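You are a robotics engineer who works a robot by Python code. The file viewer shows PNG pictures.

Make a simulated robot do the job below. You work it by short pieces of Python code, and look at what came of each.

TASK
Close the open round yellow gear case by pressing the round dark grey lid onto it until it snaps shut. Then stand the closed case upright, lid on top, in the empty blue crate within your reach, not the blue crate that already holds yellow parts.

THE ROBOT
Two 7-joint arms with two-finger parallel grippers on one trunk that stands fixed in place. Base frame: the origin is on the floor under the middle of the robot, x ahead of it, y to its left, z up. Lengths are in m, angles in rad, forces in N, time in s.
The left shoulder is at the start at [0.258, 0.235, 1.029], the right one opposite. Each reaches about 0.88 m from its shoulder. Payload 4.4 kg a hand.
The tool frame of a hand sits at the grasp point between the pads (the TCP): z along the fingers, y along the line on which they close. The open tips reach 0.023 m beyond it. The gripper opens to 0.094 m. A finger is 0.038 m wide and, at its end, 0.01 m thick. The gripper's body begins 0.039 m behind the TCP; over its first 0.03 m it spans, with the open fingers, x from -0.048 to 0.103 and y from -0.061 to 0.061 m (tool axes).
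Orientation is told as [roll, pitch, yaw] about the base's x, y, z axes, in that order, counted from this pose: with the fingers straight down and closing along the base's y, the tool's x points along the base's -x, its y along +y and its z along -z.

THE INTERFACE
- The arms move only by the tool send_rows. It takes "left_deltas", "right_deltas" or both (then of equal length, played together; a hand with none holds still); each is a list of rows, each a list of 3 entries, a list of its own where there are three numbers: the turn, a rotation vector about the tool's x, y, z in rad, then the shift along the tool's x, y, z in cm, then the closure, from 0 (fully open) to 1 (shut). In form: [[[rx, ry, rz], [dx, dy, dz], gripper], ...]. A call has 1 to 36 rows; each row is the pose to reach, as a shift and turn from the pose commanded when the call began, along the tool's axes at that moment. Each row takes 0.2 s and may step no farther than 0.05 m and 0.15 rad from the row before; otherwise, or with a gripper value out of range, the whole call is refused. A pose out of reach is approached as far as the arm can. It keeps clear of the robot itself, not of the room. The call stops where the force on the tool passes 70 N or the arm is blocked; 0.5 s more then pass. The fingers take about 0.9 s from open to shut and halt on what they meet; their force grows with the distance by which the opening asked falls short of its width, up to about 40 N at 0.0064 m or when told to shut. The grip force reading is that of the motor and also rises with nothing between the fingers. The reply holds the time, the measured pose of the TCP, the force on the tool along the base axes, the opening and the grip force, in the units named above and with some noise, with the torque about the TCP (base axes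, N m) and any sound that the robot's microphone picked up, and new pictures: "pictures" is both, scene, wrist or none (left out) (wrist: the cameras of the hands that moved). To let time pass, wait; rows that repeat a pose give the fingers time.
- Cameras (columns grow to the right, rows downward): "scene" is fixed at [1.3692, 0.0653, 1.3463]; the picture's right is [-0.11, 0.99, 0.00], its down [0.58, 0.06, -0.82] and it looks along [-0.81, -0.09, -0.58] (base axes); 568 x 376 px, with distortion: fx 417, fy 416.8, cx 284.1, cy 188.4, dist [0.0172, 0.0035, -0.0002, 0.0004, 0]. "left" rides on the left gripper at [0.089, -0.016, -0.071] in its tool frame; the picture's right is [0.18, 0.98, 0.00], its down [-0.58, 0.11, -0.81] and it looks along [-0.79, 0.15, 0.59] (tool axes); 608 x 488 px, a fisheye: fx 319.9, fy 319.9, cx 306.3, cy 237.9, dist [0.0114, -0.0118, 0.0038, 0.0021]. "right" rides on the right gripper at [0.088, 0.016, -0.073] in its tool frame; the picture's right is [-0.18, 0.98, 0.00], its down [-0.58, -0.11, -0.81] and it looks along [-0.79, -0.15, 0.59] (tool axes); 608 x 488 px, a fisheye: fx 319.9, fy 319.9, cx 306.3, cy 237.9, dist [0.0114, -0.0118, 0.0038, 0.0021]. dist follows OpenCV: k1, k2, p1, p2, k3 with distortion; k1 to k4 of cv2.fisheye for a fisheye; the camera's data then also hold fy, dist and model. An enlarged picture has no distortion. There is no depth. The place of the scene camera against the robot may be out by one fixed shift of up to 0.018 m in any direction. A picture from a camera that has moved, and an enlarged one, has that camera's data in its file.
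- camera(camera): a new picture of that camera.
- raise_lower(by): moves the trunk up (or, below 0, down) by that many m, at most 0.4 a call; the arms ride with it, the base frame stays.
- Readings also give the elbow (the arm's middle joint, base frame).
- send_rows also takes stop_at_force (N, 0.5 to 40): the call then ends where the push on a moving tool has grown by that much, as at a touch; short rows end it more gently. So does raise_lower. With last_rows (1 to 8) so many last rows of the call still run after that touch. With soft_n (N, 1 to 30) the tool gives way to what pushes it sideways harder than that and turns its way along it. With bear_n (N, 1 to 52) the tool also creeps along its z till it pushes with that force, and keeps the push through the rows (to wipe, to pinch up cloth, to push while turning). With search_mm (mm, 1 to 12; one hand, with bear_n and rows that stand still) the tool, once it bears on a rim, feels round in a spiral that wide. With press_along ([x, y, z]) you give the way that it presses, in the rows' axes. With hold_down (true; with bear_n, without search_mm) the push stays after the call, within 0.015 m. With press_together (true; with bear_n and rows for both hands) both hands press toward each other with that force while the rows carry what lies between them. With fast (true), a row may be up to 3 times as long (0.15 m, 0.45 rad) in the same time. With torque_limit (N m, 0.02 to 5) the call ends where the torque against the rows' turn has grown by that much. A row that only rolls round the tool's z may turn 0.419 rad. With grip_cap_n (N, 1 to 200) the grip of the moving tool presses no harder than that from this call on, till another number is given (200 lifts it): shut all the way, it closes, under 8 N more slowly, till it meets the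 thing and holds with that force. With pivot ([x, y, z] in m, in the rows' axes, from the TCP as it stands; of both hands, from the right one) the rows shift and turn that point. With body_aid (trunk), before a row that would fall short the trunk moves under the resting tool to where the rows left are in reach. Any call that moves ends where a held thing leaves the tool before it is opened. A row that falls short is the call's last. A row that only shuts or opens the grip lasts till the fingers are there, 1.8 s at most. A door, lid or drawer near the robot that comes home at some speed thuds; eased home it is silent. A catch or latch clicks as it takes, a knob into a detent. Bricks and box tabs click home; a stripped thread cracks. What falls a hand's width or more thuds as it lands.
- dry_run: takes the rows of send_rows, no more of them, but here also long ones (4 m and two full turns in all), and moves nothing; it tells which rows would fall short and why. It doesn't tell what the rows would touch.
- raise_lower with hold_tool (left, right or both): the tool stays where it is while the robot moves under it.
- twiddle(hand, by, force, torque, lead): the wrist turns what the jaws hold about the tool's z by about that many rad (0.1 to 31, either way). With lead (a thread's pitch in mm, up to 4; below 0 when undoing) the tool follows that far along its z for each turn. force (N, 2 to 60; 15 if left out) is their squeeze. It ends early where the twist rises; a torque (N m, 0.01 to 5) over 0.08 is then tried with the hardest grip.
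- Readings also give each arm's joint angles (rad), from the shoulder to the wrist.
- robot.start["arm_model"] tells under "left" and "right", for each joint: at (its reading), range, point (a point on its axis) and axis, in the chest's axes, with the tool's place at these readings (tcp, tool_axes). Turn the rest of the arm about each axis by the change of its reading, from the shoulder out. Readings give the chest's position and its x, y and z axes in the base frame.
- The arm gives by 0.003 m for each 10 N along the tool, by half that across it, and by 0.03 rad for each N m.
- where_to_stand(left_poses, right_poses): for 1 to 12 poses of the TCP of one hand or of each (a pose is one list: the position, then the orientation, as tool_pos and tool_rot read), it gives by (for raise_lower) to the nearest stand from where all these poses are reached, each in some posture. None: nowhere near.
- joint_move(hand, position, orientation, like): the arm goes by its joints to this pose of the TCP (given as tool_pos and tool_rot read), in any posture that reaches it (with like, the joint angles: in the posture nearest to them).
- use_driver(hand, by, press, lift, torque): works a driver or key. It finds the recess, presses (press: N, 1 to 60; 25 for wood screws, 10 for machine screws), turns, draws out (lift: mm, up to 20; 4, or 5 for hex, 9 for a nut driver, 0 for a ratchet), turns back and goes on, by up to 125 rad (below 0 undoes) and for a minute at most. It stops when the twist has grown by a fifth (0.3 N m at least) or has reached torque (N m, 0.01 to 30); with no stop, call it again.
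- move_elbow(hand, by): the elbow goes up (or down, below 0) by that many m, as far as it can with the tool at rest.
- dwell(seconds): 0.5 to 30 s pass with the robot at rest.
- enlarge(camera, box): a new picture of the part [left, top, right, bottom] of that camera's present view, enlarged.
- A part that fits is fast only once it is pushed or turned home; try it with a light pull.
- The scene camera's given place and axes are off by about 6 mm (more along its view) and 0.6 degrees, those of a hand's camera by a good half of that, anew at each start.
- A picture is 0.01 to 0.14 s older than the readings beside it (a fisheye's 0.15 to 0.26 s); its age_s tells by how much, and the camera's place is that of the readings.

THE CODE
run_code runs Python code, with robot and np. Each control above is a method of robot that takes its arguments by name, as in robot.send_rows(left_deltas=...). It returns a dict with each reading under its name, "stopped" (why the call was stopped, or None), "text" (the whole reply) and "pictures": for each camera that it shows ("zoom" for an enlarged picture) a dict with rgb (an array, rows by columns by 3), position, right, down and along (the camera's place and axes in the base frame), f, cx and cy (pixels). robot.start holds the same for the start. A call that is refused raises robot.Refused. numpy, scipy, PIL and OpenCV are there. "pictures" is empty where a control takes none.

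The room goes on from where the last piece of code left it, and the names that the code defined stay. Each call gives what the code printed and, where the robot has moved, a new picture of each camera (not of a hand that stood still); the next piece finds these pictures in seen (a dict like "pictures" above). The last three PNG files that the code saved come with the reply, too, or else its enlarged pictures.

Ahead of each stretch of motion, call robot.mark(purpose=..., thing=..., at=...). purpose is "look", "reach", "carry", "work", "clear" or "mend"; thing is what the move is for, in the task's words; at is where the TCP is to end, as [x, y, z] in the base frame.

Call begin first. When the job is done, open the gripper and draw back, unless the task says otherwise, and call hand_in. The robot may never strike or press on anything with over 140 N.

Request:
begin()

```text
The code runs in /workdir/runs/start0.
time_s: 0.0
left_tool_pos: [0.5401, 0.1155, 1.0421]
left_tool_rot: [0.001, 0.0, 0.0]
left_contact_force: [-0.6, -0.2, 0.1]
left_torque: [-0.02, -0.04, -0.03]
left_opening: 0.0938
left_gripper_force: 0.1
left_joint angles: [2.128, 1.075, -0.658, 2.302, 2.0, -2.009, 1.806]
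left_elbow: [0.5855, 0.4217, 1.0463]
right_tool_pos: [0.5005, -0.273, 1.0922]
right_tool_rot: [0.001, -0.001, -0.003]
right_contact_force: [-0.9, 0.4, -1.1]
right_torque: [0.0, 0.01, 0.03]
right_opening: 0.0938
right_gripper_force: 0.1
right_joint angles: [1.871, 1.656, -0.267, 2.347, -0.876, 2.011, -1.754]
right_elbow: [0.4202, -0.5675, 1.0901]
trunk travel left (down, up): [-0.042, 0.346]
chest position: [0.207, -0.0003, 1.0334]
chest axes: [[0.7285, -0.0003, -0.6851], [0.0004, 1.0, 0.0], [0.6851, -0.0003, 0.7285]]
at 0 s; pictures: scene, right, left
```

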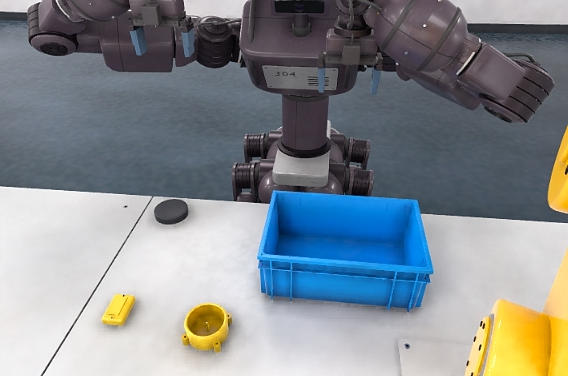

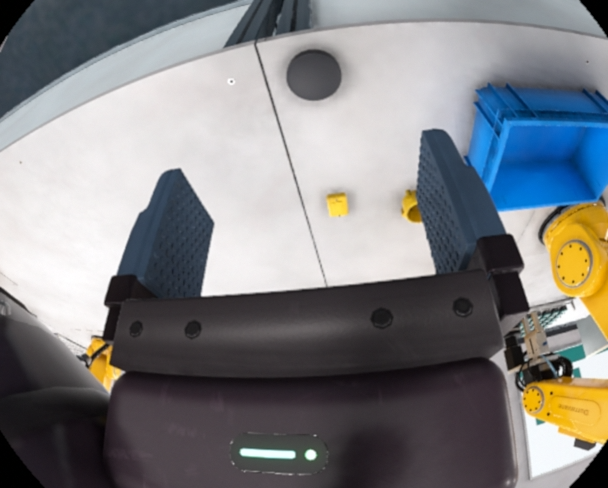

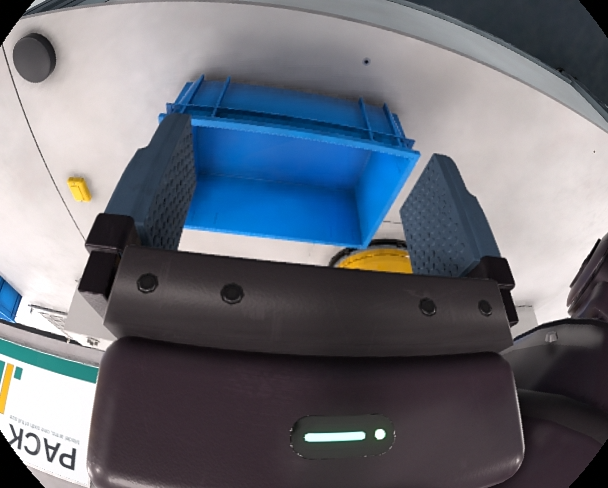

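```python
print(robot.start.keys())
for k,v in robot.start['pictures'].items():
    print(k, {a:(b if a!='rgb' else b.shape) for a,b in v.items()})
print(robot.start['arm_model'])
from PIL import Image
z1=robot.enlarge(camera='scene', box=[170,290,250,365])
Image.fromarray(z1['pictures']['zoom']['rgb']).save('z1.png')
z2=robot.enlarge(camera='scene', box=[135,180,215,245])
Image.fromarray(z2['pictures']['zoom']['rgb']).save('z2.png')
z3=robot.enlarge(camera='right', box=[270,35,360,115])
Image.fromarray(z3['pictures']['zoom']['rgb']).save('z3.png')
for z in (z1,z2,z3): print(z['text'], {a:(b if a!='rgb' else b.shape) for a,b in z['pictures']['zoom'].items()})
```

```text
dict_keys(['stopped', 'text', 'time_s', 'left_tool_pos', 'left_tool_rot', 'left_contact_force', 'left_torque', 'left_opening', 'left_gripper_force', 'left_joint angles', 'left_elbow', 'right_tool_pos', 'right_tool_rot', 'right_contact_force', 'right_torque', 'right_opening', 'right_gripper_force', 'right_joint angles', 'right_elbow', 'trunk travel left (down, up)', 'chest position', 'chest axes', 'pictures', 'arm_model'])
scene {'position': array([1.3692, 0.0653, 1.3463]), 'right': array([-0.1089,  0.9941,  0.    ]), 'down': array([ 0.5754,  0.063 , -0.8155]), 'along': array([-0.8106, -0.0888, -0.5788]), 'f': 417.0, 'cx': 284.1, 'cy': 188.4, 'fy': 416.8, 'dist': array([ 0.0172,  0.0035, -0.0002,  0.0004,  0.    ]), 'model': 'radial', 'age_s': 0.022, 'rgb': (376, 568, 3)}
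right {'position': array([ 0.4136, -0.2584,  1.1645]), 'right': array([1.853e-01, 9.827e-01, 4.000e-04]), 'down': array([ 0.5814, -0.1099,  0.8061]), 'along': array([ 0.7923, -0.1492, -0.5917]), 'f': 319.9, 'cx': 306.3, 'cy': 237.9, 'fy': 319.9, 'dist': array([ 0.0114, -0.0118,  0.0038,  0.0021]), 'model': 'fisheye', 'age_s': 0.218, 'rgb': (488, 608, 3)}
left {'position': array([0.4511, 0.0997, 1.1125]), 'right': array([-1.836e-01,  9.830e-01,  2.000e-04]), 'down': array([0.5828, 0.1087, 0.8053]), 'along': array([ 0.7915,  0.148 , -0.5929]), 'f': 319.9, 'cx': 306.3, 'cy': 237.9, 'fy': 319.9, 'dist': array([ 0.0114, -0.0118,  0.0038,  0.0021]), 'model': 'fisheye', 'age_s': 0.196, 'rgb': (488, 608, 3)}
{'left': {'at': [2.12686, 1.07565, -0.65869, 2.30122, 2.00085, -2.00835, 1.80642], 'range': [[-1.15192, 2.96706], [-0.40143, 2.56563], [-2.56563, 2.56563], [0.03491, 2.51327], [-2.86234, 2.86234], [-2.00713, 2.00713], [-3.00197, 3.00197]], 'point': [[0.02, 0.1708, 0.0], [0.0386, 0.2349, 0.0319], [0.1067, 0.2975, 0.0956], [0.2639, 0.422, 0.2673], [0.2279, 0.3234, 0.3142], [0.1235, 0.1164, 0.3529], [0.1611, 0.1164, 0.3128]], 'axis': [[0.0, -0.9553, -0.2955], [-0.5279, -0.251, 0.8114], [-0.6064, -0.5575, -0.567], [0.7934, -0.4721, -0.3843], [0.4444, 0.8806, -0.1644], [-0.7089, 0.2335, -0.6655], [-0.6844, 0.0003, 0.7292]], 'slides': [False, False, False, False, False, False, False], 'tcp': [0.2344, 0.1163, 0.2347], 'tool_axes': [[-0.7292, 0.0002, -0.6844], [0.0003, 1.0, -0.0001], [0.6844, -0.0003, -0.7292]]}, 'right': {'at': [1.87152, 1.65667, -0.26704, 2.34747, -0.87633, 2.00992, -1.7544], 'range': [[-1.15192, 2.96706], [-0.40143, 2.56563], [-2.56563, 2.56563], [0.03491, 2.51327], [-2.86234, 2.86234], [-2.00713, 2.00713], [-3.00197, 3.00197]], 'point': [[0.02, -0.1708, 0.0], [0.0409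, -0.2364, 0.0271], [0.0637, -0.3392, 0.0662], [0.1156, -0.5679, 0.1874], [0.1005, -0.4825, 0.2629], [0.0604, -0.2733, 0.3624], [0.0981, -0.2733, 0.3223]], 'axis': [[0.0, -0.9553, 0.2955], [0.2962, -0.2823, -0.9125], [0.203, -0.9149, 0.3489], [-0.9784, -0.2039, 0.0346], [-0.1704, 0.8898, 0.4234], [-0.7161, 0.1833, -0.6735], [0.6851, 0.0, -0.7285]], 'slides': [False, False, False, False, False, False, False], 'tcp': [0.1714, -0.2733, 0.2444], 'tool_axes': [[-0.7285, 0.0007, -0.6851], [0.0005, 1.0, 0.0005], [0.6851, 0.0, -0.7285]]}}
5.04 times; it has an f, cx and cy of its own {'position': array([1.3692, 0.0653, 1.3463]), 'right': array([-0.1089,  0.9941,  0.    ]), 'down': array([ 0.5754,  0.063 , -0.8155]), 'along': array([-0.8106, -0.0888, -0.5788]), 'f': 2101.8, 'cx': 656.6, 'cy': -511.5, 'age_s': 0.022, 'rgb': (377, 568, 3)}
5.80 times; it has an f, cx and cy of its own {'position': array([1.3692, 0.0653, 1.3463]), 'right': array([-0.1089,  0.9941,  0.    ]), 'down': array([ 0.5754,  0.063 , -0.8155]), 'along': array([-0.8106, -0.0888, -0.5788]), 'f': 2417.1, 'cx': 915.4, 'cy': 48.6, 'age_s': 0.022, 'rgb': (377, 568, 3)}
5.63 times; it has an f, cx and cy of its own {'position': array([ 0.4136, -0.2584,  1.1645]), 'right': array([1.853e-01, 9.827e-01, 4.000e-04]), 'down': array([ 0.5814, -0.1099,  0.8061]), 'along': array([ 0.7923, -0.1492, -0.5917]), 'f': 1802.5, 'cx': 245.9, 'cy': 1335.8, 'age_s': 0.218, 'rgb': (608, 608, 3)}
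at 0 s; pictures: z1.png, z2.png, z3.png
```

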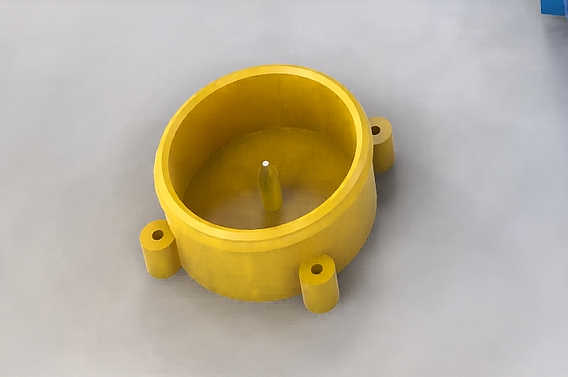

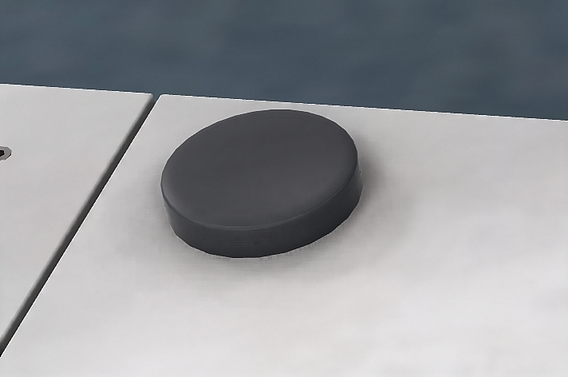

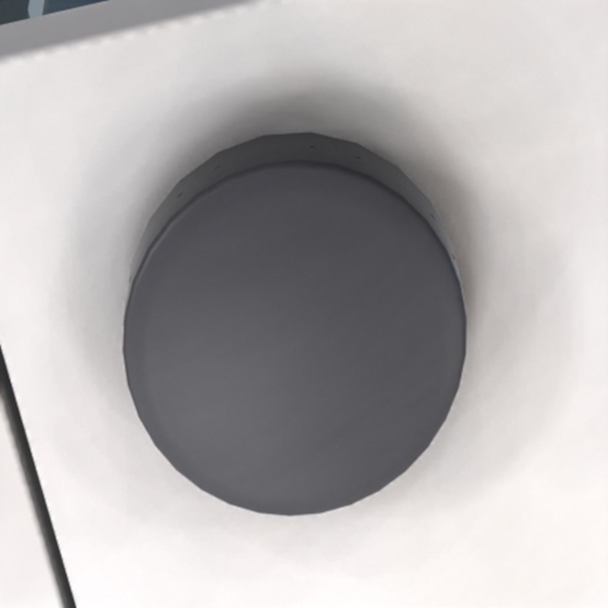

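```python
import cv2
from scipy.spatial.transform import Rotation as Rot
from scipy.optimize import least_squares
def ray(p,u,v):
    f=p['f']; fy=p.get('fy',f)
    K=np.array([[f,0,p['cx']],[0,fy,p['cy']],[0,0,1.]])
    pt=np.array([[[u,v]]],float)
    m=p.get('model')
    if m=='fisheye': x,y=cv2.fisheye.undistortPoints(pt,K,np.array(p['dist'],float)).ravel()
    elif m=='radial': x,y=cv2.undistortPoints(pt,K,np.array(p['dist'],float)).ravel()
    else: x,y=(u-p['cx'])/f,(v-p['cy'])/fy
    d=x*p['right']+y*p['down']+p['along']
    return np.array(p['position'],float), d/np.linalg.norm(d)
def proj(p,P):
    P=np.atleast_2d(np.array(P,float))-p['position']
    c=np.stack([P@p['right'],P@p['down'],P@p['along']],1)
    f=p['f']; fy=p.get('fy',f); m=p.get('model')
    x=c[:,0]/c[:,2]; y=c[:,1]/c[:,2]
    if m=='fisheye':
        r=np.hypot(c[:,0],c[:,1]); th=np.arctan2(r,c[:,2]); k=p['dist']
        td=th*(1+k[0]*th**2+k[1]*th**4+k[2]*th**6+k[3]*th**8)
        x=td*c[:,0]/r; y=td*c[:,1]/r
    elif m=='radial':
        k1,k2,p1,p2,k3=p['dist']; r2=x*x+y*y; s=1+k1*r2+k2*r2**2+k3*r2**3
        x,y=x*s+2*p1*x*y+p2*(r2+2*x*x), y*s+p1*(r2+2*y*y)+2*p2*x*y
    return np.stack([f*x+p['cx'],fy*y+p['cy']],1)
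def tri(*rays):
    A=np.zeros((3,3));b=np.zeros(3)
    for o,d in rays:
        M=np.eye(3)-np.outer(d,d);A+=M;b+=M@o
    P=np.linalg.solve(A,b)
    return P,[float(np.linalg.norm(np.cross(P-o,d))) for o,d in rays]
def onz(p,u,v,z):
    o,d=ray(p,u,v); return o+d*(z-o[2])/d[2]
def zoom(cam,box,name=None):
    z=robot.enlarge(camera=cam,box=box)['pictures']['zoom']
    if name: Image.fromarray(z['rgb']).save(name)
    return z
Zs_case=z1['pictures']['zoom'];Zs_lid=z2['pictures']['zoom'];Zr_lid=z3['pictures']['zoom']
Zl_lid=zoom('left',[0,20,80,100],'a.png')
Zr_case=zoom('right',[375,170,450,245],'b.png')
Zs_crate=zoom('scene',[240,170,450,320],'c.png')
print(tri(ray(Zs_lid,260,168),ray(Zr_lid,295,338)))
```

```text
(array([ 0.61541833, -0.2872481 ,  0.72643177]), [0.00300129260073314, 0.0030012926007331915])
at 0 s; pictures: a.png, b.png, c.png
```

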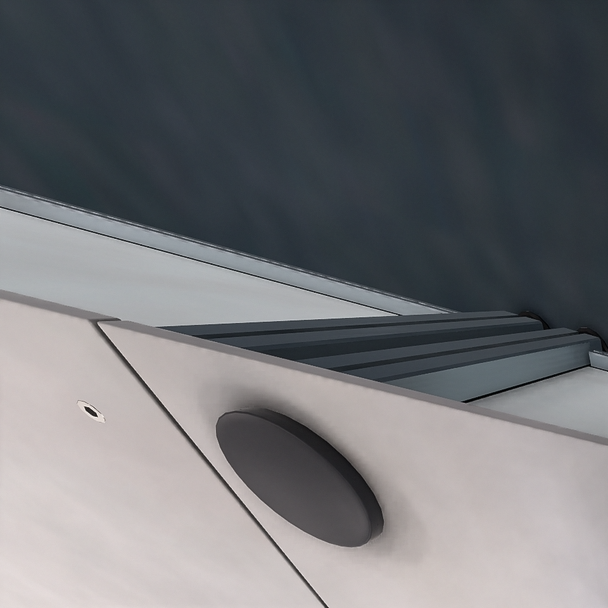

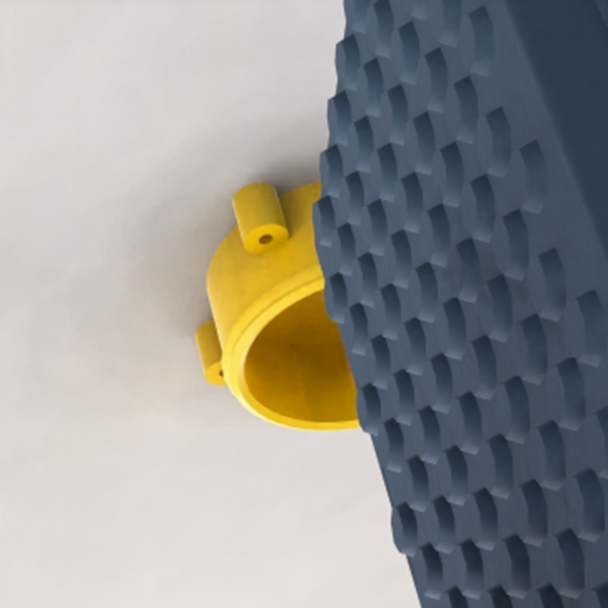

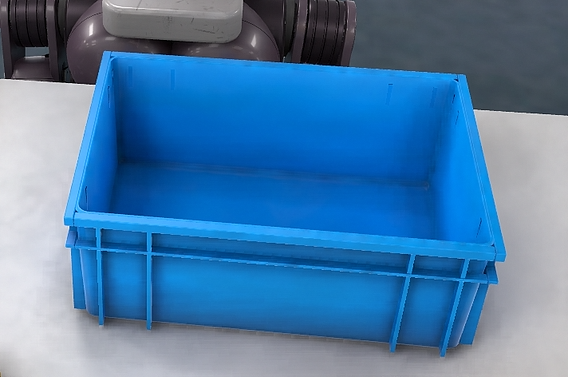

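```python
S=robot.start['pictures']
Zs_hole=zoom('scene',[110,180,200,240],'a.png')
Zr_hole=zoom('right',[205,20,290,105],'b.png')
Zl_case=zoom('left',[40,150,120,230],'c.png')
print('lid',tri(ray(Zs_lid,260,168),ray(Zr_lid,295,338),ray(Zl_lid,295,480)))
print('lid LR',tri(ray(Zr_lid,295,338),ray(Zl_lid,295,480)))
```

```text
lid (array([ 0.61138925, -0.28807874,  0.72339029]), [0.003959428057266975, 0.005308126164334583, 0.00530096871493057])
lid LR (array([ 0.60886412, -0.28395493,  0.72751999]), [0.004491050514341372, 0.0044910505143417575])
at 0 s; pictures: a.png, b.png, c.png
```

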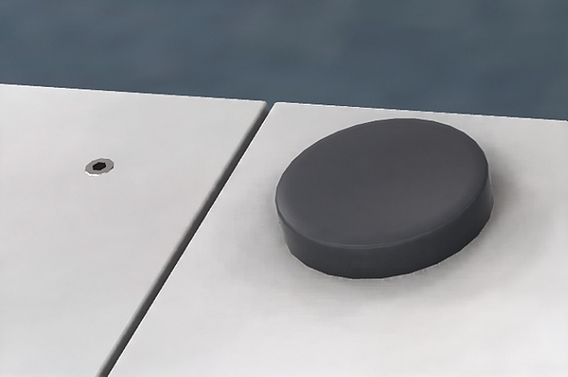

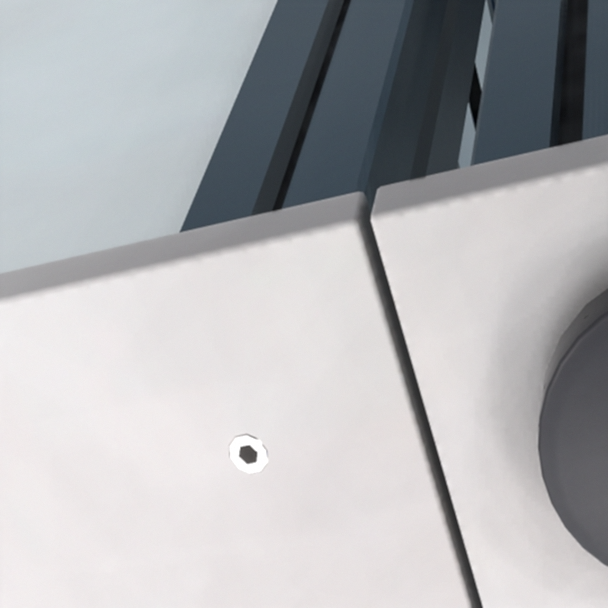

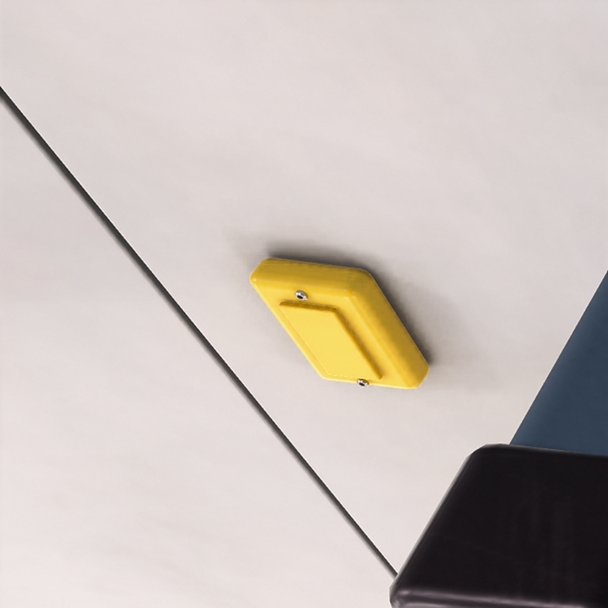

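```python
h=[ray(Zs_hole,99,166.5),ray(Zr_hole,248.5,454),ray(Zl_lid,90.5,411.5)]
print('hole',tri(*h),tri(h[0],h[1]),tri(h[1],h[2]),tri(h[0],h[2]),sep='\n')
c=[ray(Zs_hole,275,102),ray(Zr_hole,372,218),ray(Zl_lid,97,322)]
print('corner',tri(*c),tri(c[0],c[1]),tri(c[1],c[2]),tri(c[0],c[2]),sep='\n')
def fitcircle(P):
    P=np.array(P)[:,:2]
    A=np.c_[2*P,np.ones(len(P))]; s=np.linalg.lstsq(A,(P**2).sum(1),rcond=None)[0]
    r=np.sqrt(s[2]+s[0]**2+s[1]**2)
    return s[:2].round(4),round(2*r,4),np.std(np.linalg.norm(P-s[:2],axis=1)).round(5)
for z in (0.715,0.72,0.725,0.73):
    print(z,'R',fitcircle([onz(Zr_lid,u,v,z) for u,v in [(123,345),(467,330),(295,515),(300,161),(170,462),(420,460),(175,214),(420,214)]]),
     'S',fitcircle([onz(Zs_lid,u,v,z) for u,v in [(161,186),(358,155),(280,110),(240,228),(190,218),(330,198),(200,130),(330,120)]]))
for z in (0.74,0.745,0.75,0.755):
    print(z,'case S',fitcircle([onz(Zs_case,u,v,z) for u,v in [(160,170),(368,135),(280,66),(250,241),(190,221),(335,202),(200,93),(335,82)]]),
    'inner',fitcircle([onz(Zs_case,u,v,z) for u,v in [(168,170),(356,135),(280,75),(250,230)]]),
    'R inner',fitcircle([onz(Zr_case,u,v,z) for u,v in [(244,367),(322,290),(275,315),(330,422),(270,408),(355,420)]]))
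print('lug',tri(ray(Zs_case,157,235),ray(Zr_case,222,374)))
```

```text
hole
(array([ 0.59875424, -0.41203232,  0.71002806]), [0.0022838391403522305, 0.004487975906093287, 0.004913604910244513])
(array([ 0.60238019, -0.41083559,  0.71307596]), [0.0013148992171004713, 0.0013148992171004583])
(array([ 0.59729796, -0.40878783,  0.71259211]), [0.004408561259596346, 0.004408561259596312])
(array([ 0.59497371, -0.41621399,  0.70617682]), [0.0011576239119037491, 0.001157623911903586])
corner
(array([ 0.54879557, -0.35791152,  0.70894658]), [0.0032954648553605442, 0.004692292309809301, 0.005163346298048912])
(array([ 0.55270228, -0.35708093,  0.71255644]), [0.0020033791304734996, 0.002003379130473431])
(array([ 0.54786081, -0.35485559,  0.71066896]), [0.004527934929078339, 0.004527934929078326])
(array([ 0.54453575, -0.36238418,  0.70473328]), [0.001880638358630492, 0.0018806383586306185])
0.715 R (array([ 0.6228, -0.2856]), np.float64(0.0828), np.float64(0.00019)) S (array([ 0.6009, -0.2974]), np.float64(0.0805), np.float64(0.00031))
0.72 R (array([ 0.6204, -0.2853]), np.float64(0.0819), np.float64(0.00019)) S (array([ 0.607 , -0.2945]), np.float64(0.0799), np.float64(0.00031))
0.725 R (array([ 0.6181, -0.285 ]), np.float64(0.0809), np.float64(0.00019)) S (array([ 0.6131, -0.2917]), np.float64(0.0793), np.float64(0.00031))
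0.73 R (array([ 0.6158, -0.2847]), np.float64(0.08), np.float64(0.00018)) S (array([ 0.6191, -0.2888]), np.float64(0.0786), np.float64(0.00031))
0.74 case S (array([ 0.9267, -0.1196]), np.float64(0.071), np.float64(0.0005)) inner (array([ 0.9271, -0.1201]), np.float64(0.0642), np.float64(7e-05)) R inner (array([ 0.9389, -0.109 ]), np.float64(0.0641), np.float64(0.00028))
0.745 case S (array([ 0.9304, -0.1181]), np.float64(0.0705), np.float64(0.0005)) inner (array([ 0.9307, -0.1185]), np.float64(0.0636), np.float64(7e-05)) R inner (array([ 0.9327, -0.1108]), np.float64(0.0634), np.float64(0.00028))
0.75 case S (array([ 0.934 , -0.1166]), np.float64(0.0699), np.float64(0.00049)) inner (array([ 0.9344, -0.117 ]), np.float64(0.0631), np.float64(7e-05)) R inner (array([ 0.9266, -0.1126]), np.float64(0.0626), np.float64(0.00028))
0.755 case S (array([ 0.9377, -0.1151]), np.float64(0.0693), np.float64(0.00049)) inner (array([ 0.938 , -0.1155]), np.float64(0.0626), np.float64(7e-05)) R inner (array([ 0.9204, -0.1143]), np.float64(0.0619), np.float64(0.00027))
lug (array([ 0.95637316, -0.14697807,  0.72943788]), [0.002777911883335815, 0.002777911883335907])
at 0 s; pictures: none, as the robot has not moved
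```

```python
print('crate far-left top corner', tri(ray(Zs_crate,466,75),ray(S['left'],419,153)))
print('crate near-right top corner', tri(ray(Zs_crate,104,52),ray(S['right'],503,112)))
for z in (0.82,0.83):
    print(z,[onz(Zs_crate,u,v,z).round(3) for u,v in [(104,52),(466,75),(505,254),(64,219)]])
print('floor',[onz(Zs_crate,u,v,0.715).round(3) for u,v in [(122,162),(430,184),(75,308),(472,345)]])
R0=np.diag([-1.,1,-1])
def Rof(rpy): return Rot.from_euler('xyz',rpy).as_matrix()@R0
def rows_from(p0,Rs,poses,g):
    rows=[]
    for i,(p,R) in enumerate(poses):
        gi=g[i] if hasattr(g,'__len__') else g
        rows.append([Rot.from_matrix(Rs.T@R).as_rotvec().tolist(),(100*Rs.T@(np.array(p)-p0)).tolist(),float(gi)])
    return rows
p0=np.array(robot.start['right_tool_pos']);Rs=Rof(robot.start['right_tool_rot'])
for yaw in (0,0.4):
    wp=[([0.616,-0.286,0.82],0),([0.616,-0.286,0.737],0),([0.616,-0.286,0.80],0),([0.931,-0.114,0.84],0),([0.931,-0.114,0.755],0),([0.931,-0.114,0.92],0),([0.75,0.08,0.92],yaw),([0.75,0.08,0.76],yaw)]
    print(robot.dry_run(right_deltas=rows_from(p0,Rs,[(p,Rof([0,0,y])) for p,y in wp],0))['text'])
    print(robot.where_to_stand(right_poses=[p+[0,0,y] for p,y in wp])['text'])
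```

```text
crate far-left top corner (array([0.64646614, 0.26800594, 0.82375299]), [0.0025784091427108126, 0.0025784091427107424])
crate near-right top corner (array([ 0.64290991, -0.03602777,  0.82100008]), [0.002331541156652592, 0.0023315411566525632])
0.82 [array([ 0.643, -0.038,  0.82 ]), array([0.643, 0.267, 0.82 ]), array([0.847, 0.263, 0.82 ]), array([ 0.846, -0.04 ,  0.82 ])]
0.83 [array([ 0.657, -0.036,  0.83 ]), array([0.657, 0.263, 0.83 ]), array([0.857, 0.259, 0.83 ]), array([ 0.856, -0.038,  0.83 ])]
floor [array([ 0.665, -0.021,  0.715]), array([0.664, 0.252, 0.715]), array([ 0.836, -0.037,  0.715]), array([0.839, 0.261, 0.715])]
every row is in reach
by: None
every row is in reach
by: None
at 0 s; pictures: scene
```

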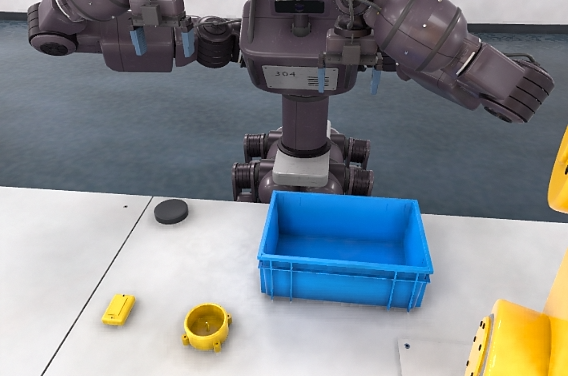

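```python
for yaw in (1.57,1.2):
    wp=[([0.616,-0.286,0.82],0),([0.616,-0.286,0.737],0),([0.616,-0.286,0.80],0),([0.931,-0.114,0.82],0),([0.931,-0.114,0.75],0),([0.91,-0.11,0.90],0.2),([0.745,0.115,0.91],yaw),([0.745,0.115,0.76],yaw)]
    print(robot.dry_run(right_deltas=rows_from(p0,Rs,[(p,Rof([0,0,y])) for p,y in wp],0))['text'])
    for p,y in wp: print(p,y,robot.where_to_stand(right_poses=[p+[0,0,y]])['text'])
```

```text
right hand would fall short: row 7, 8 (row 7: joint 7 at its end (1 is at the shoulder); short by 0.124 m and 0.593 rad; another posture of the arm reaches the last pose; with body_aid the robot looks for a place from which the rows are in reach)
[0.616, -0.286, 0.82] 0 by: 0.0
[0.616, -0.286, 0.737] 0 by: 0.0
[0.616, -0.286, 0.8] 0 by: 0.0
[0.931, -0.114, 0.82] 0 by: None
[0.931, -0.114, 0.75] 0 by: None
[0.91, -0.11, 0.9] 0.2 by: 0.0
[0.745, 0.115, 0.91] 1.57 by: 0.0
[0.745, 0.115, 0.76] 1.57 by: 0.0
right hand would fall short: row 8 (row 8: joint 7 at its end (1 is at the shoulder); short by 0.025 m and 0.0 rad; another posture of the arm reaches the last pose; with body_aid the robot looks for a place from which the rows are in reach)
[0.616, -0.286, 0.82] 0 by: 0.0
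[0.616, -0.286, 0.737] 0 by: 0.0
[0.616, -0.286, 0.8] 0 by: 0.0
[0.931, -0.114, 0.82] 0 by: None
[0.931, -0.114, 0.75] 0 by: None
[0.91, -0.11, 0.9] 0.2 by: 0.0
[0.745, 0.115, 0.91] 1.2 by: 0.0
[0.745, 0.115, 0.76] 1.2 by: 0.0
at 0 s; pictures: scene
```

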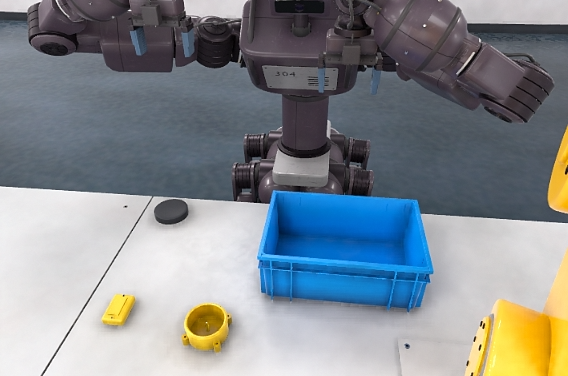

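```python
yaw=-np.pi/2
wp=[[0.616,-0.286,0.82],[0.616,-0.286,0.737],[0.616,-0.286,0.80],[0.88,-0.22,0.83],[0.931,-0.114,0.83],[0.931,-0.114,0.745],[0.945,-0.114,0.745],[0.92,-0.114,0.90],[0.745,0.09,0.91],[0.745,0.09,0.755],[0.745,0.09,0.95]]
print(robot.dry_run(right_deltas=rows_from(p0,Rs,[(p,Rof([0,0,yaw])) for p in wp],0))['text'])
Zs_r=zoom('scene',[100,0,230,80],'a.png')
Zs_y=zoom('scene',[380,120,568,376],'b.png')
```

```text
every row is in reach
at 0 s; pictures: scene, a.png, b.png
```

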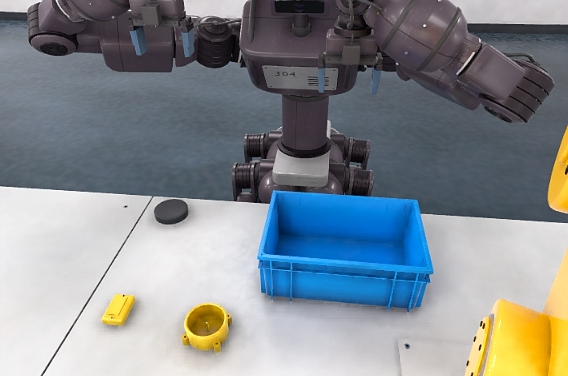

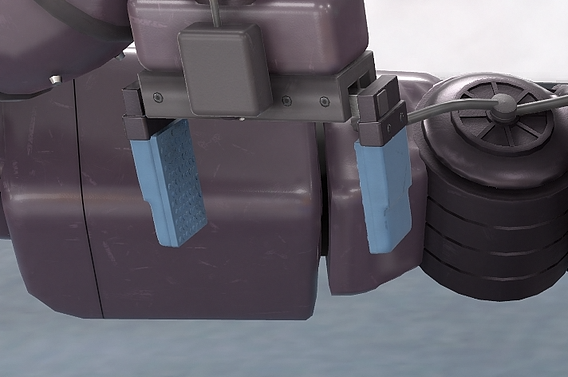

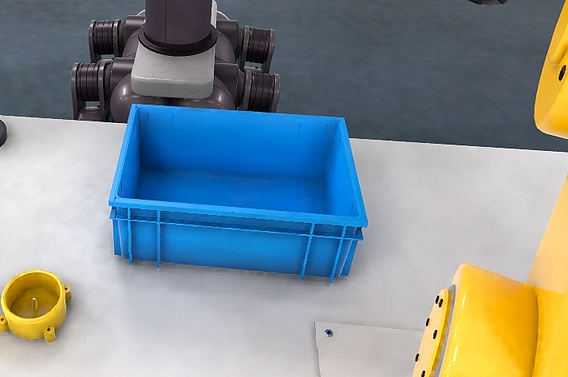

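```python
from scipy.interpolate import PchipInterpolator, make_interp_spline
from scipy.spatial.transform import Slerp
cmd={'p':p0.copy(),'R':Rof([0,0,0])}
def bez(pts,t):
    pts=[np.array(p,float) for p in pts]
    while len(pts)>1: pts=[(1-t)*a+t*b for a,b in zip(pts[:-1],pts[1:])]
    return pts[0]
def plan(pts,R1,n,ease=True):
    C=np.array([bez([cmd['p']]+list(pts),t) for t in np.linspace(0,1,400)])
    s=np.r_[0,np.cumsum(np.linalg.norm(np.diff(C,axis=0),axis=1)+1e-12)];s/=s[-1]
    sl=Slerp([0,1],Rot.from_matrix([cmd['R'],R1]))
    out=[]
    for i in range(1,n+1):
        u=i/n
        if ease: u=0.5-0.5*np.cos(np.pi*u)
        out.append((np.array([np.interp(u,s,C[:,k]) for k in range(3)]),sl(min(u,1)).as_matrix()))
    return out
def go(pts,R1,n,g,ease=True,**kw):
    poses=plan(pts,R1,n,ease)
    r=robot.send_rows(right_deltas=rows_from(cmd['p'],cmd['R'],poses,g),**kw)
    if r['stopped'] or 'bear_n' in kw:
        cmd['p']=np.array(r['right_tool_pos']);cmd['R']=Rof(r['right_tool_rot'])
    else: cmd['p'],cmd['R']=poses[-1]
    show(r)
    return r
def show(r):
    print('\n'.join(l for l in r['text'].split('\n') if not l.startswith(('left_','chest axes','trunk'))))
    print('stopped:',r['stopped'])
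RG=Rof([0,0,-np.pi/2])
robot.mark(purpose='reach',thing='round dark grey lid',at=[0.615,-0.286,0.795])
r=go([[0.615,-0.286,0.95],[0.615,-0.286,0.795]],RG,17,0)
```

```text
time_s: 3.8
right_tool_pos: [0.6152, -0.2866, 0.7943]
right_tool_rot: [-0.003, -0.001, -1.571]
right_contact_force: [-0.6, -0.7, 0.1]
right_torque: [0.01, -0.01, 0.0]
right_opening: 0.0938
right_gripper_force: 0.1
right_joint angles: [1.386, 1.545, -0.744, 2.234, -1.703, 1.487, -0.506]
right_elbow: [0.4192, -0.5713, 0.9928]
right joints allow a turn about the tool's z of: [3.491, -2.443]
chest position: [0.2072, -0.0002, 1.0332]
stopped: None
at 4 s; pictures: scene, right
```

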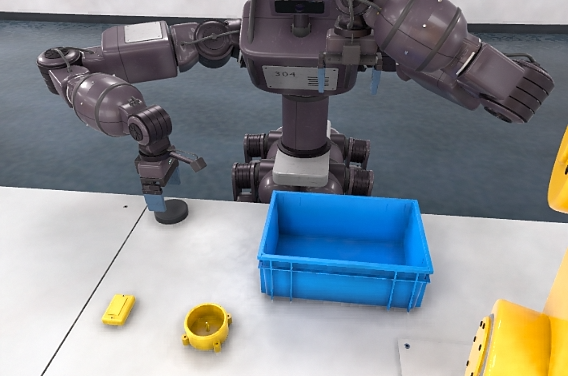

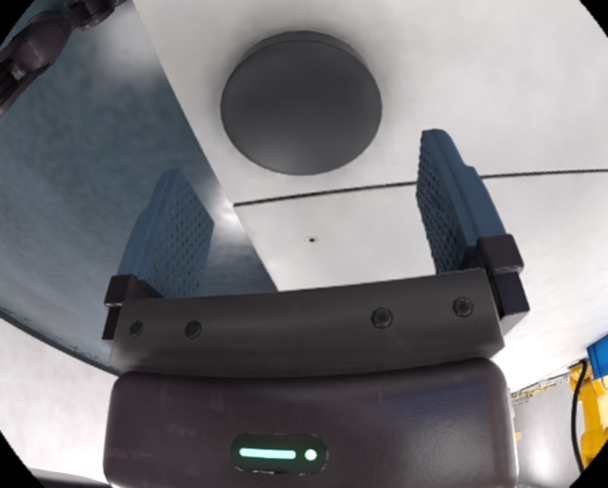

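```python
P1=seen['right']; S1=seen['scene']; r1=r
Z1=zoom('right',[205,10,400,205],'a.png')
Z1h=zoom('right',[220,170,340,290],'b.png')
Z1s=zoom('scene',[120,160,220,230],'c.png')
```

```text
at 4 s; pictures: a.png, b.png, c.png
```

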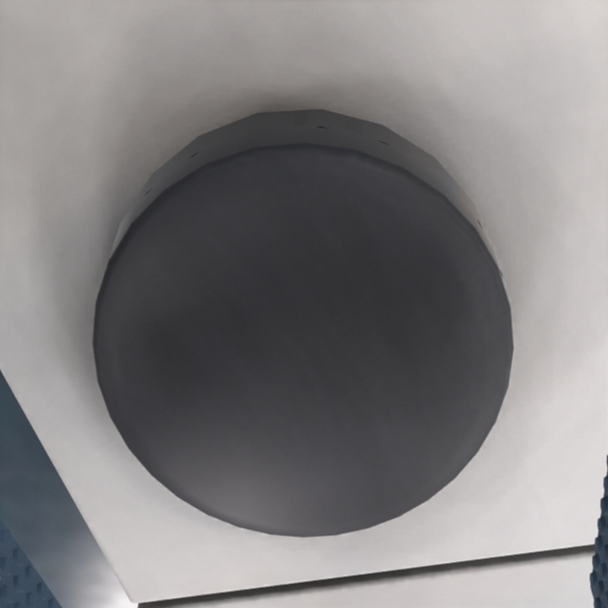

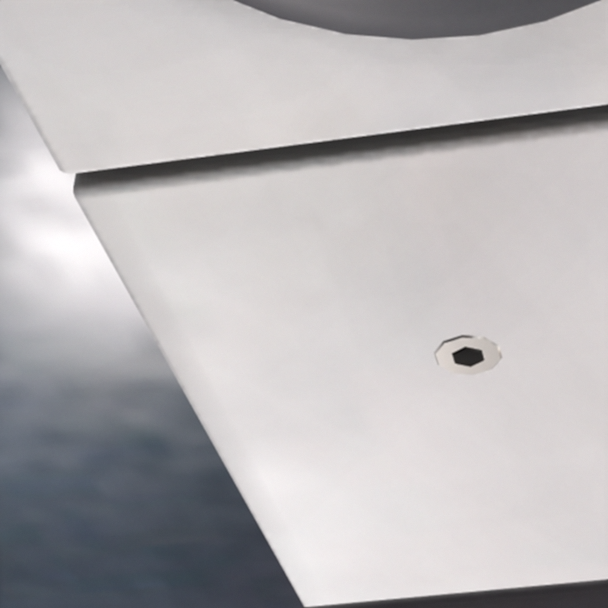

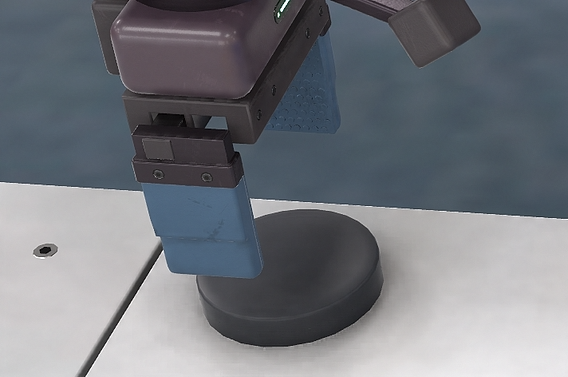

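```python
print('hole',tri(ray(Z1h,468,356),h[1]),tri(ray(Z1h,468,356),h[0]))
print('corner',tri(ray(Z1h,65,172),c[1]),tri(ray(Z1h,65,172),c[0]))
top=[(94,345),(513,345),(305,536),(303,144),(150,478),(455,478),(160,196),(450,200),(230,524),(380,523)]
bot=[(273,111),(325,110),(385,125),(205,132),(437,160),(157,171)]
for z in (0.724,0.727,0.730,0.733):
    print(z,fitcircle([onz(Z1,u,v,z) for u,v in top]))
    cc,dd,_=fitcircle([onz(Z1,u,v,z) for u,v in top])
    for zb in (0.706,0.709,0.712,0.715): print('   ',zb,np.mean([2*np.linalg.norm(onz(Z1,u,v,zb)[:2]-cc) for u,v in bot]).round(4))
Zf1=zoom('right',[130,150,240,260],'a.png');Zf2=zoom('right',[380,110,490,220],'b.png')
pt=np.array(r1['right_tool_pos']);Rt=Rof(r1['right_tool_rot'])
for Z,s in ((Zf1,-1),(Zf2,1)):
    print(proj(Z,[pt+Rt@np.array([x,s*0.0469,0.023]) for x in (0.019,0.016,-0.016,-0.019)]))
print(proj(Z1s,[pt+Rt@np.array([x,y,0.023]) for y in (0.057,-0.047) for x in (0.017,-0.017)]))
```

```text
hole (array([ 0.60000836, -0.4081164 ,  0.71565517]), [0.0008229527637122185, 0.0008229527637123536]) (array([ 0.5982592 , -0.41478417,  0.71002206]), [7.494840962333123e-05, 7.494840962311168e-05])
corner (array([ 0.55052543, -0.35387096,  0.71527466]), [0.0008655799332352237, 0.0008655799332355192]) (array([ 0.54464831, -0.36314082,  0.70592299]), [0.0005510309702722876, 0.0005510309702722326])
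0.724 (array([ 0.614 , -0.2876]), np.float64(0.0845), np.float64(0.00034))
    0.706 0.0836
    0.709 0.0851
    0.712 0.0865
    0.715 0.0881
0.727 (array([ 0.6144, -0.2858]), np.float64(0.0828), np.float64(0.00034))
    0.706 0.0803
    0.709 0.0817
    0.712 0.0832
    0.715 0.0847
0.73 (array([ 0.6148, -0.2839]), np.float64(0.081), np.float64(0.00033))
    0.706 0.0768
    0.709 0.0783
    0.712 0.0797
    0.715 0.0811
0.733 (array([ 0.6152, -0.2821]), np.float64(0.0792), np.float64(0.00032))
    0.706 0.0736
    0.709 0.075
    0.712 0.0764
    0.715 0.0778
[[293.50259748 102.27510053]
 [311.91938773 130.12053249]
 [471.5642069  371.49695545]
 [483.77144783 389.95380337]]
[[198.71998241 144.13019476]
 [194.23603093 176.98055869]
 [156.27986306 455.05536263]
 [153.4432126  475.83725567]]
[[275.12549905 265.84514921]
 [195.66708803 260.23984232]
 [351.95826883 123.18732075]
 [278.85868564 118.46908259]]
at 4 s; pictures: a.png, b.png
```

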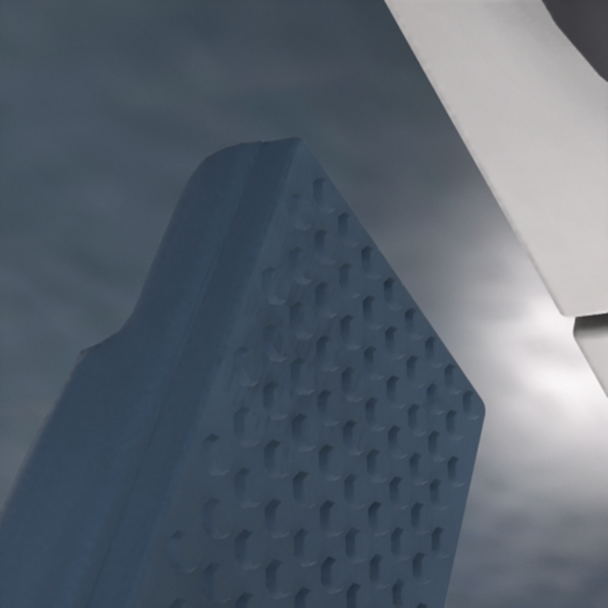

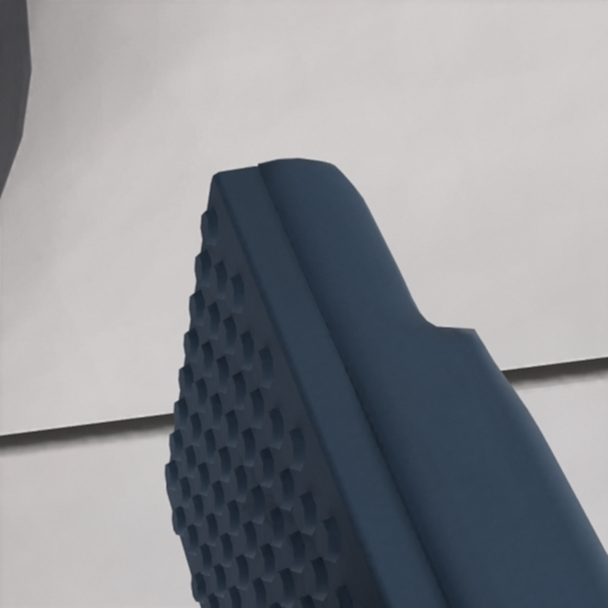

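```python
def adj(p,d):
    q=dict(p); A=np.stack([p['right'],p['down'],p['along']],1)
    q['position']=np.array(p['position'])+A@d[:3]
    B=A@Rot.from_rotvec(d[3:]).as_matrix()
    q['right'],q['down'],q['along']=B.T
    return q
def angres(p,uv,P):
    o,d=ray(p,*uv); e=(P-o)/np.linalg.norm(P-o); return np.cross(d,e)
ps0=np.array(robot.start['right_tool_pos']);Rs0=Rof(robot.start['right_tool_rot'])
topR0=[(123,345),(467,330),(295,515),(300,161),(170,462),(420,460),(175,214),(420,214)]
topS=[(161,186),(358,155),(280,110),(240,228),(190,218),(330,198),(200,130),(330,120)]
def circres(p,uvs,c,rad):
    return np.array([np.linalg.norm(onz(p,u,v,c[2])[:2]-c[:2])-rad for u,v in uvs])
def res0(x):
    dr,ds,dl=x[:6],x[6:12],x[12:18]; H=x[18:21];Cn=x[21:24];L=x[24:27];rad=x[27];fw,fy,fz=x[28:31]
    o=[dr[:3]/0.002,dr[3:]/0.004,ds[:3]/0.008,ds[3:]/0.007,dl[:3]/0.002,dl[3:]/0.004]
    for p,d,uv,P in [(Zs_hole,ds,(99,166.5),H),(Zr_hole,dr,(248.5,454),H),(Zl_lid,dl,(90.5,411.5),H),(Z1h,dr,(468,356),H),
                     (Zs_hole,ds,(275,102),Cn),(Zr_hole,dr,(372,218),Cn),(Zl_lid,dl,(97,322),Cn),(Z1h,dr,(65,172),Cn)]:
        o.append(angres(adj(p,d),uv,P)/0.002)
    for p,uv,q in [(Zf1,(300,138),(fw,-fy,fz)),(Zf1,(486,405),(-fw,-fy,fz)),(Zf2,(215,172),(fw,fy,fz))]:
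        o.append(angres(adj(p,dr),uv,pt+Rt@np.array(q))/0.003)
    o.append(angres(adj(Z1s,ds),(215,274),pt+Rt@np.array([0,0.056,fz]))/0.002)
    o.append(angres(adj(Z1s,ds),(337,133),pt+Rt@np.array([fw,-fy,fz]))/0.002)
    o.append(angres(adj(Zs_r,ds),(178,248),ps0+Rs0@np.array([-fw,-fy,fz]))/0.002)
    o.append(angres(adj(Zs_r,ds),(371,253),ps0+Rs0@np.array([-fw,fy,fz]))/0.002)
    o.append([(fw-0.018)/0.001,(fy-0.0478)/0.001,(fz-0.0228)/0.0007])
    o+= [circres(adj(Z1,dr),top,L,rad)/0.0007,circres(adj(Zr_lid,dr),topR0,L,rad)/0.001,circres(adj(Zs_lid,ds),topS,L,rad)/0.0015]
    return np.concatenate(o)
x0=np.r_[np.zeros(18),0.6,-0.41,0.712,0.55,-0.356,0.712,0.615,-0.285,0.73,0.04,0.018,0.0478,0.023]
sol=least_squares(res0,x0,x_scale=0.001);X=sol.x
np.set_printoptions(precision=4,suppress=True,linewidth=160)
print(sol.cost,X,np.sqrt(np.diag(np.linalg.inv(sol.jac.T@sol.jac))),sep='\n')
for z in (0.745,0.75,0.755):
    print(z,fitcircle([onz(adj(Zs_case,X[6:12]),u,v,z) for u,v in [(168,170),(356,135),(280,75),(250,230)]]),fitcircle([onz(adj(Zr_case,X[:6]),u,v,z) for u,v in [(244,367),(322,290),(275,315),(330,422),(270,408),(355,420)]]))
```

```text
12.362113457701517
[-0.0017 -0.0015 -0.0002  0.0001  0.0051  0.007   0.0098 -0.0038 -0.0103 -0.0022  0.0015  0.0064 -0.0005  0.002   0.0015 -0.0039  0.0025 -0.0044  0.5993
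 -0.4057  0.7149  0.5499 -0.3519  0.7137  0.6146 -0.282   0.7303  0.04    0.0181  0.0475  0.0228]
[0.0005 0.0006 0.0012 0.0023 0.0027 0.0028 0.0049 0.0051 0.0041 0.0048 0.0048 0.004  0.0019 0.0017 0.0017 0.0035 0.003  0.003  0.0007 0.0014 0.0016 0.0008
 0.0011 0.0015 0.0004 0.0007 0.0013 0.0003 0.0004 0.0005 0.0007]
0.745 (array([ 0.9303, -0.1111]), np.float64(0.0645), np.float64(0.0001)) (array([ 0.933 , -0.1083]), np.float64(0.0639), np.float64(0.00034))
0.75 (array([ 0.9339, -0.1095]), np.float64(0.064), np.float64(0.0001)) (array([ 0.9268, -0.1101]), np.float64(0.0631), np.float64(0.00034))
0.755 (array([ 0.9375, -0.108 ]), np.float64(0.0635), np.float64(0.0001)) (array([ 0.9206, -0.1119]), np.float64(0.0623), np.float64(0.00033))
at 4 s; pictures: none, as the robot has not moved
```

```python
robot.mark(purpose='reach',thing='round dark grey lid',at=[0.6146,-0.2822,0.7415])
r=go([[0.6146,-0.2822,0.77],[0.6146,-0.2822,0.7415]],RG,6,0,pictures='none')
if not r['stopped'] and np.linalg.norm(r['right_contact_force'])<4:
    r=go([cmd['p']],RG,1,1.0)
r2=r
```

```text
time_s: 5.3
right_tool_pos: [0.6148, -0.2839, 0.7431]
right_tool_rot: [0.0, -0.002, -1.568]
right_contact_force: [0.8, -1.3, 0.3]
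right_torque: [0.0, -0.06, -0.03]
right_opening: 0.0938
right_gripper_force: 0.1
right_joint angles: [1.318, 1.477, -0.796, 2.197, -1.829, 1.431, -0.503]
right_elbow: [0.4236, -0.5692, 0.9618]
right joints allow a turn about the tool's z of: [3.665, -2.443]
chest position: [0.2068, -0.0002, 1.0334]
stopped: None
time_s: 6.5
right_tool_pos: [0.6147, -0.2838, 0.7431]
right_tool_rot: [0.0, -0.002, -1.568]
right_contact_force: [-0.4, -0.2, 3.3]
right_mean force: [0.24, -0.51, 3.42]
right_torque: [-0.08, 0.0, -0.02]
right_opening: 0.079
right_gripper_force: 40.1
right_joint angles: [1.318, 1.478, -0.796, 2.199, -1.829, 1.431, -0.503]
right_elbow: [0.4236, -0.5692, 0.9618]
right joints allow a turn about the tool's z of: [3.665, -2.443]
chest position: [0.207, -0.0001, 1.0332]
stopped: None
at 7 s; pictures: scene, right
```

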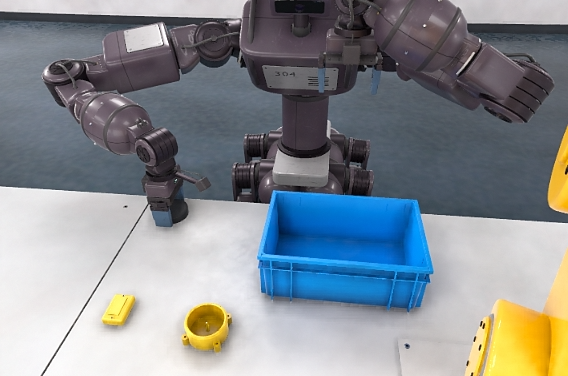

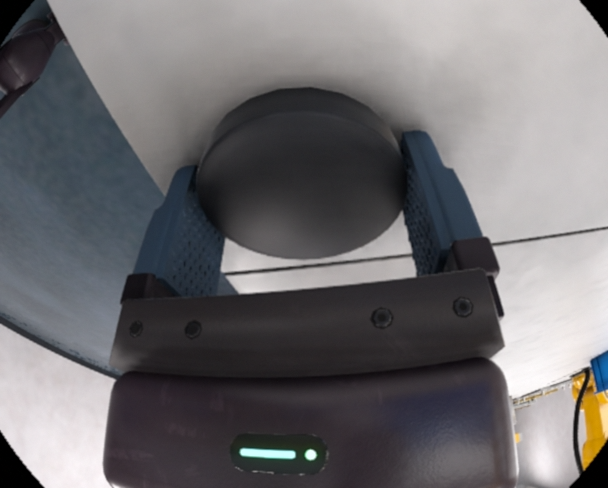

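```python
P2=seen['right']
Z2=zoom('right',[185,60,420,295],'a.png')
Z2s=zoom('scene',[130,175,210,235],'b.png')
```

```text
at 7 s; pictures: a.png, b.png
```

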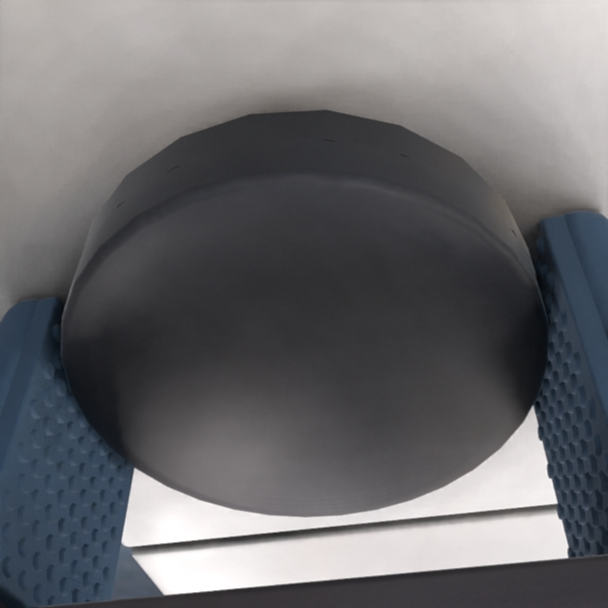

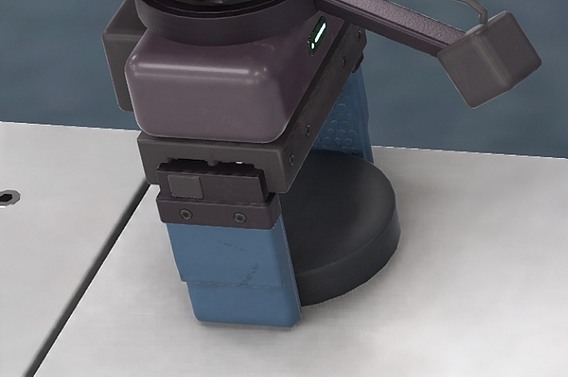

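```python
top2=[(61,343),(547,335),(305,516),(310,173),(135,468),(200,502),(400,503),(480,464),(520,426),(160,207),(455,208),(100,257),(510,255)]
bot2=[(252,113),(326,110),(400,125),(463,158),(182,136),(127,175),(505,204)]
for z in (0.728,0.730,0.732):
    print(z,fitcircle([onz(adj(Z2,X[:6]),u,v,z) for u,v in top2]),fitcircle([onz(adj(Z2,X[:6]),u,v,z-0.016) for u,v in bot2]))
robot.mark(purpose='carry',thing='round dark grey lid',at=[0.915,-0.163,0.83])
r=go([[0.6146,-0.2822,0.85],[0.80,-0.27,0.86],[0.915,-0.163,0.83]],RG,15,1.0)
r3=r
```

```text
0.728 (array([ 0.613 , -0.2864]), np.float64(0.084), np.float64(0.00028)) (array([ 0.6131, -0.286 ]), np.float64(0.084), np.float64(7e-05))
0.73 (array([ 0.6134, -0.2843]), np.float64(0.082), np.float64(0.00027)) (array([ 0.6134, -0.2842]), np.float64(0.0824), np.float64(7e-05))
0.732 (array([ 0.6138, -0.2821]), np.float64(0.08), np.float64(0.00027)) (array([ 0.6138, -0.2824]), np.float64(0.0807), np.float64(7e-05))
time_s: 10.0
right_tool_pos: [0.9164, -0.1647, 0.8315]
right_tool_rot: [0.0, -0.002, -1.568]
right_contact_force: [0.3, -0.9, -0.5]
right_torque: [-0.02, 0.01, -0.01]
right_opening: 0.079
right_gripper_force: 40.0
right_joint angles: [1.997, 0.784, -0.925, 1.0, -1.895, 1.695, -0.974]
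right_elbow: [0.6138, -0.3348, 0.9591]
right joints allow a turn about the tool's z of: [4.189, -1.92]
chest position: [0.2071, -0.0002, 1.0332]
stopped: None
at 10 s; pictures: scene, right
```

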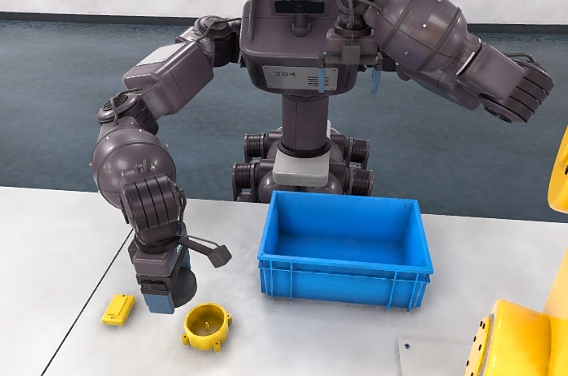

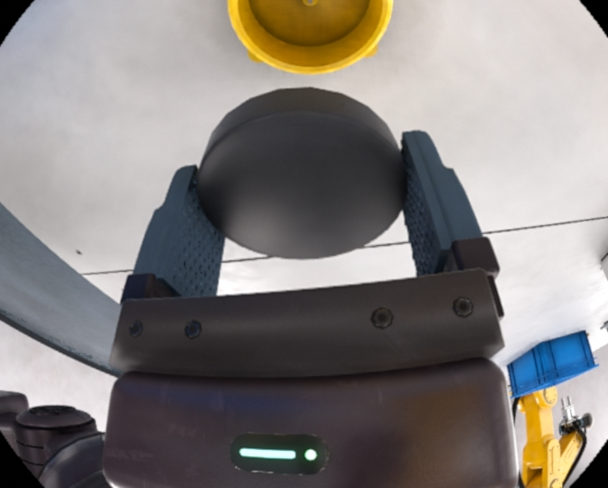

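```python
P3=seen['right']
Z3=zoom('right',[220,0,400,100],'a.png')
Z3s=zoom('scene',[135,265,240,360],'b.png')
Z3l=zoom('right',[185,60,420,295],'c.png')
print({k:v for k,v in Z3.items() if k!='rgb'})
```

```text
{'position': array([ 0.9328, -0.0773,  0.9035]), 'right': array([ 0.9832, -0.1822,  0.0027]), 'down': array([-0.1099, -0.581 ,  0.8064]), 'along': array([-0.1454, -0.7932, -0.5914]), 'f': 847.9, 'cx': 290.4, 'cy': 901.4, 'age_s': 0.197}
at 10 s; pictures: a.png, b.png, c.png
```

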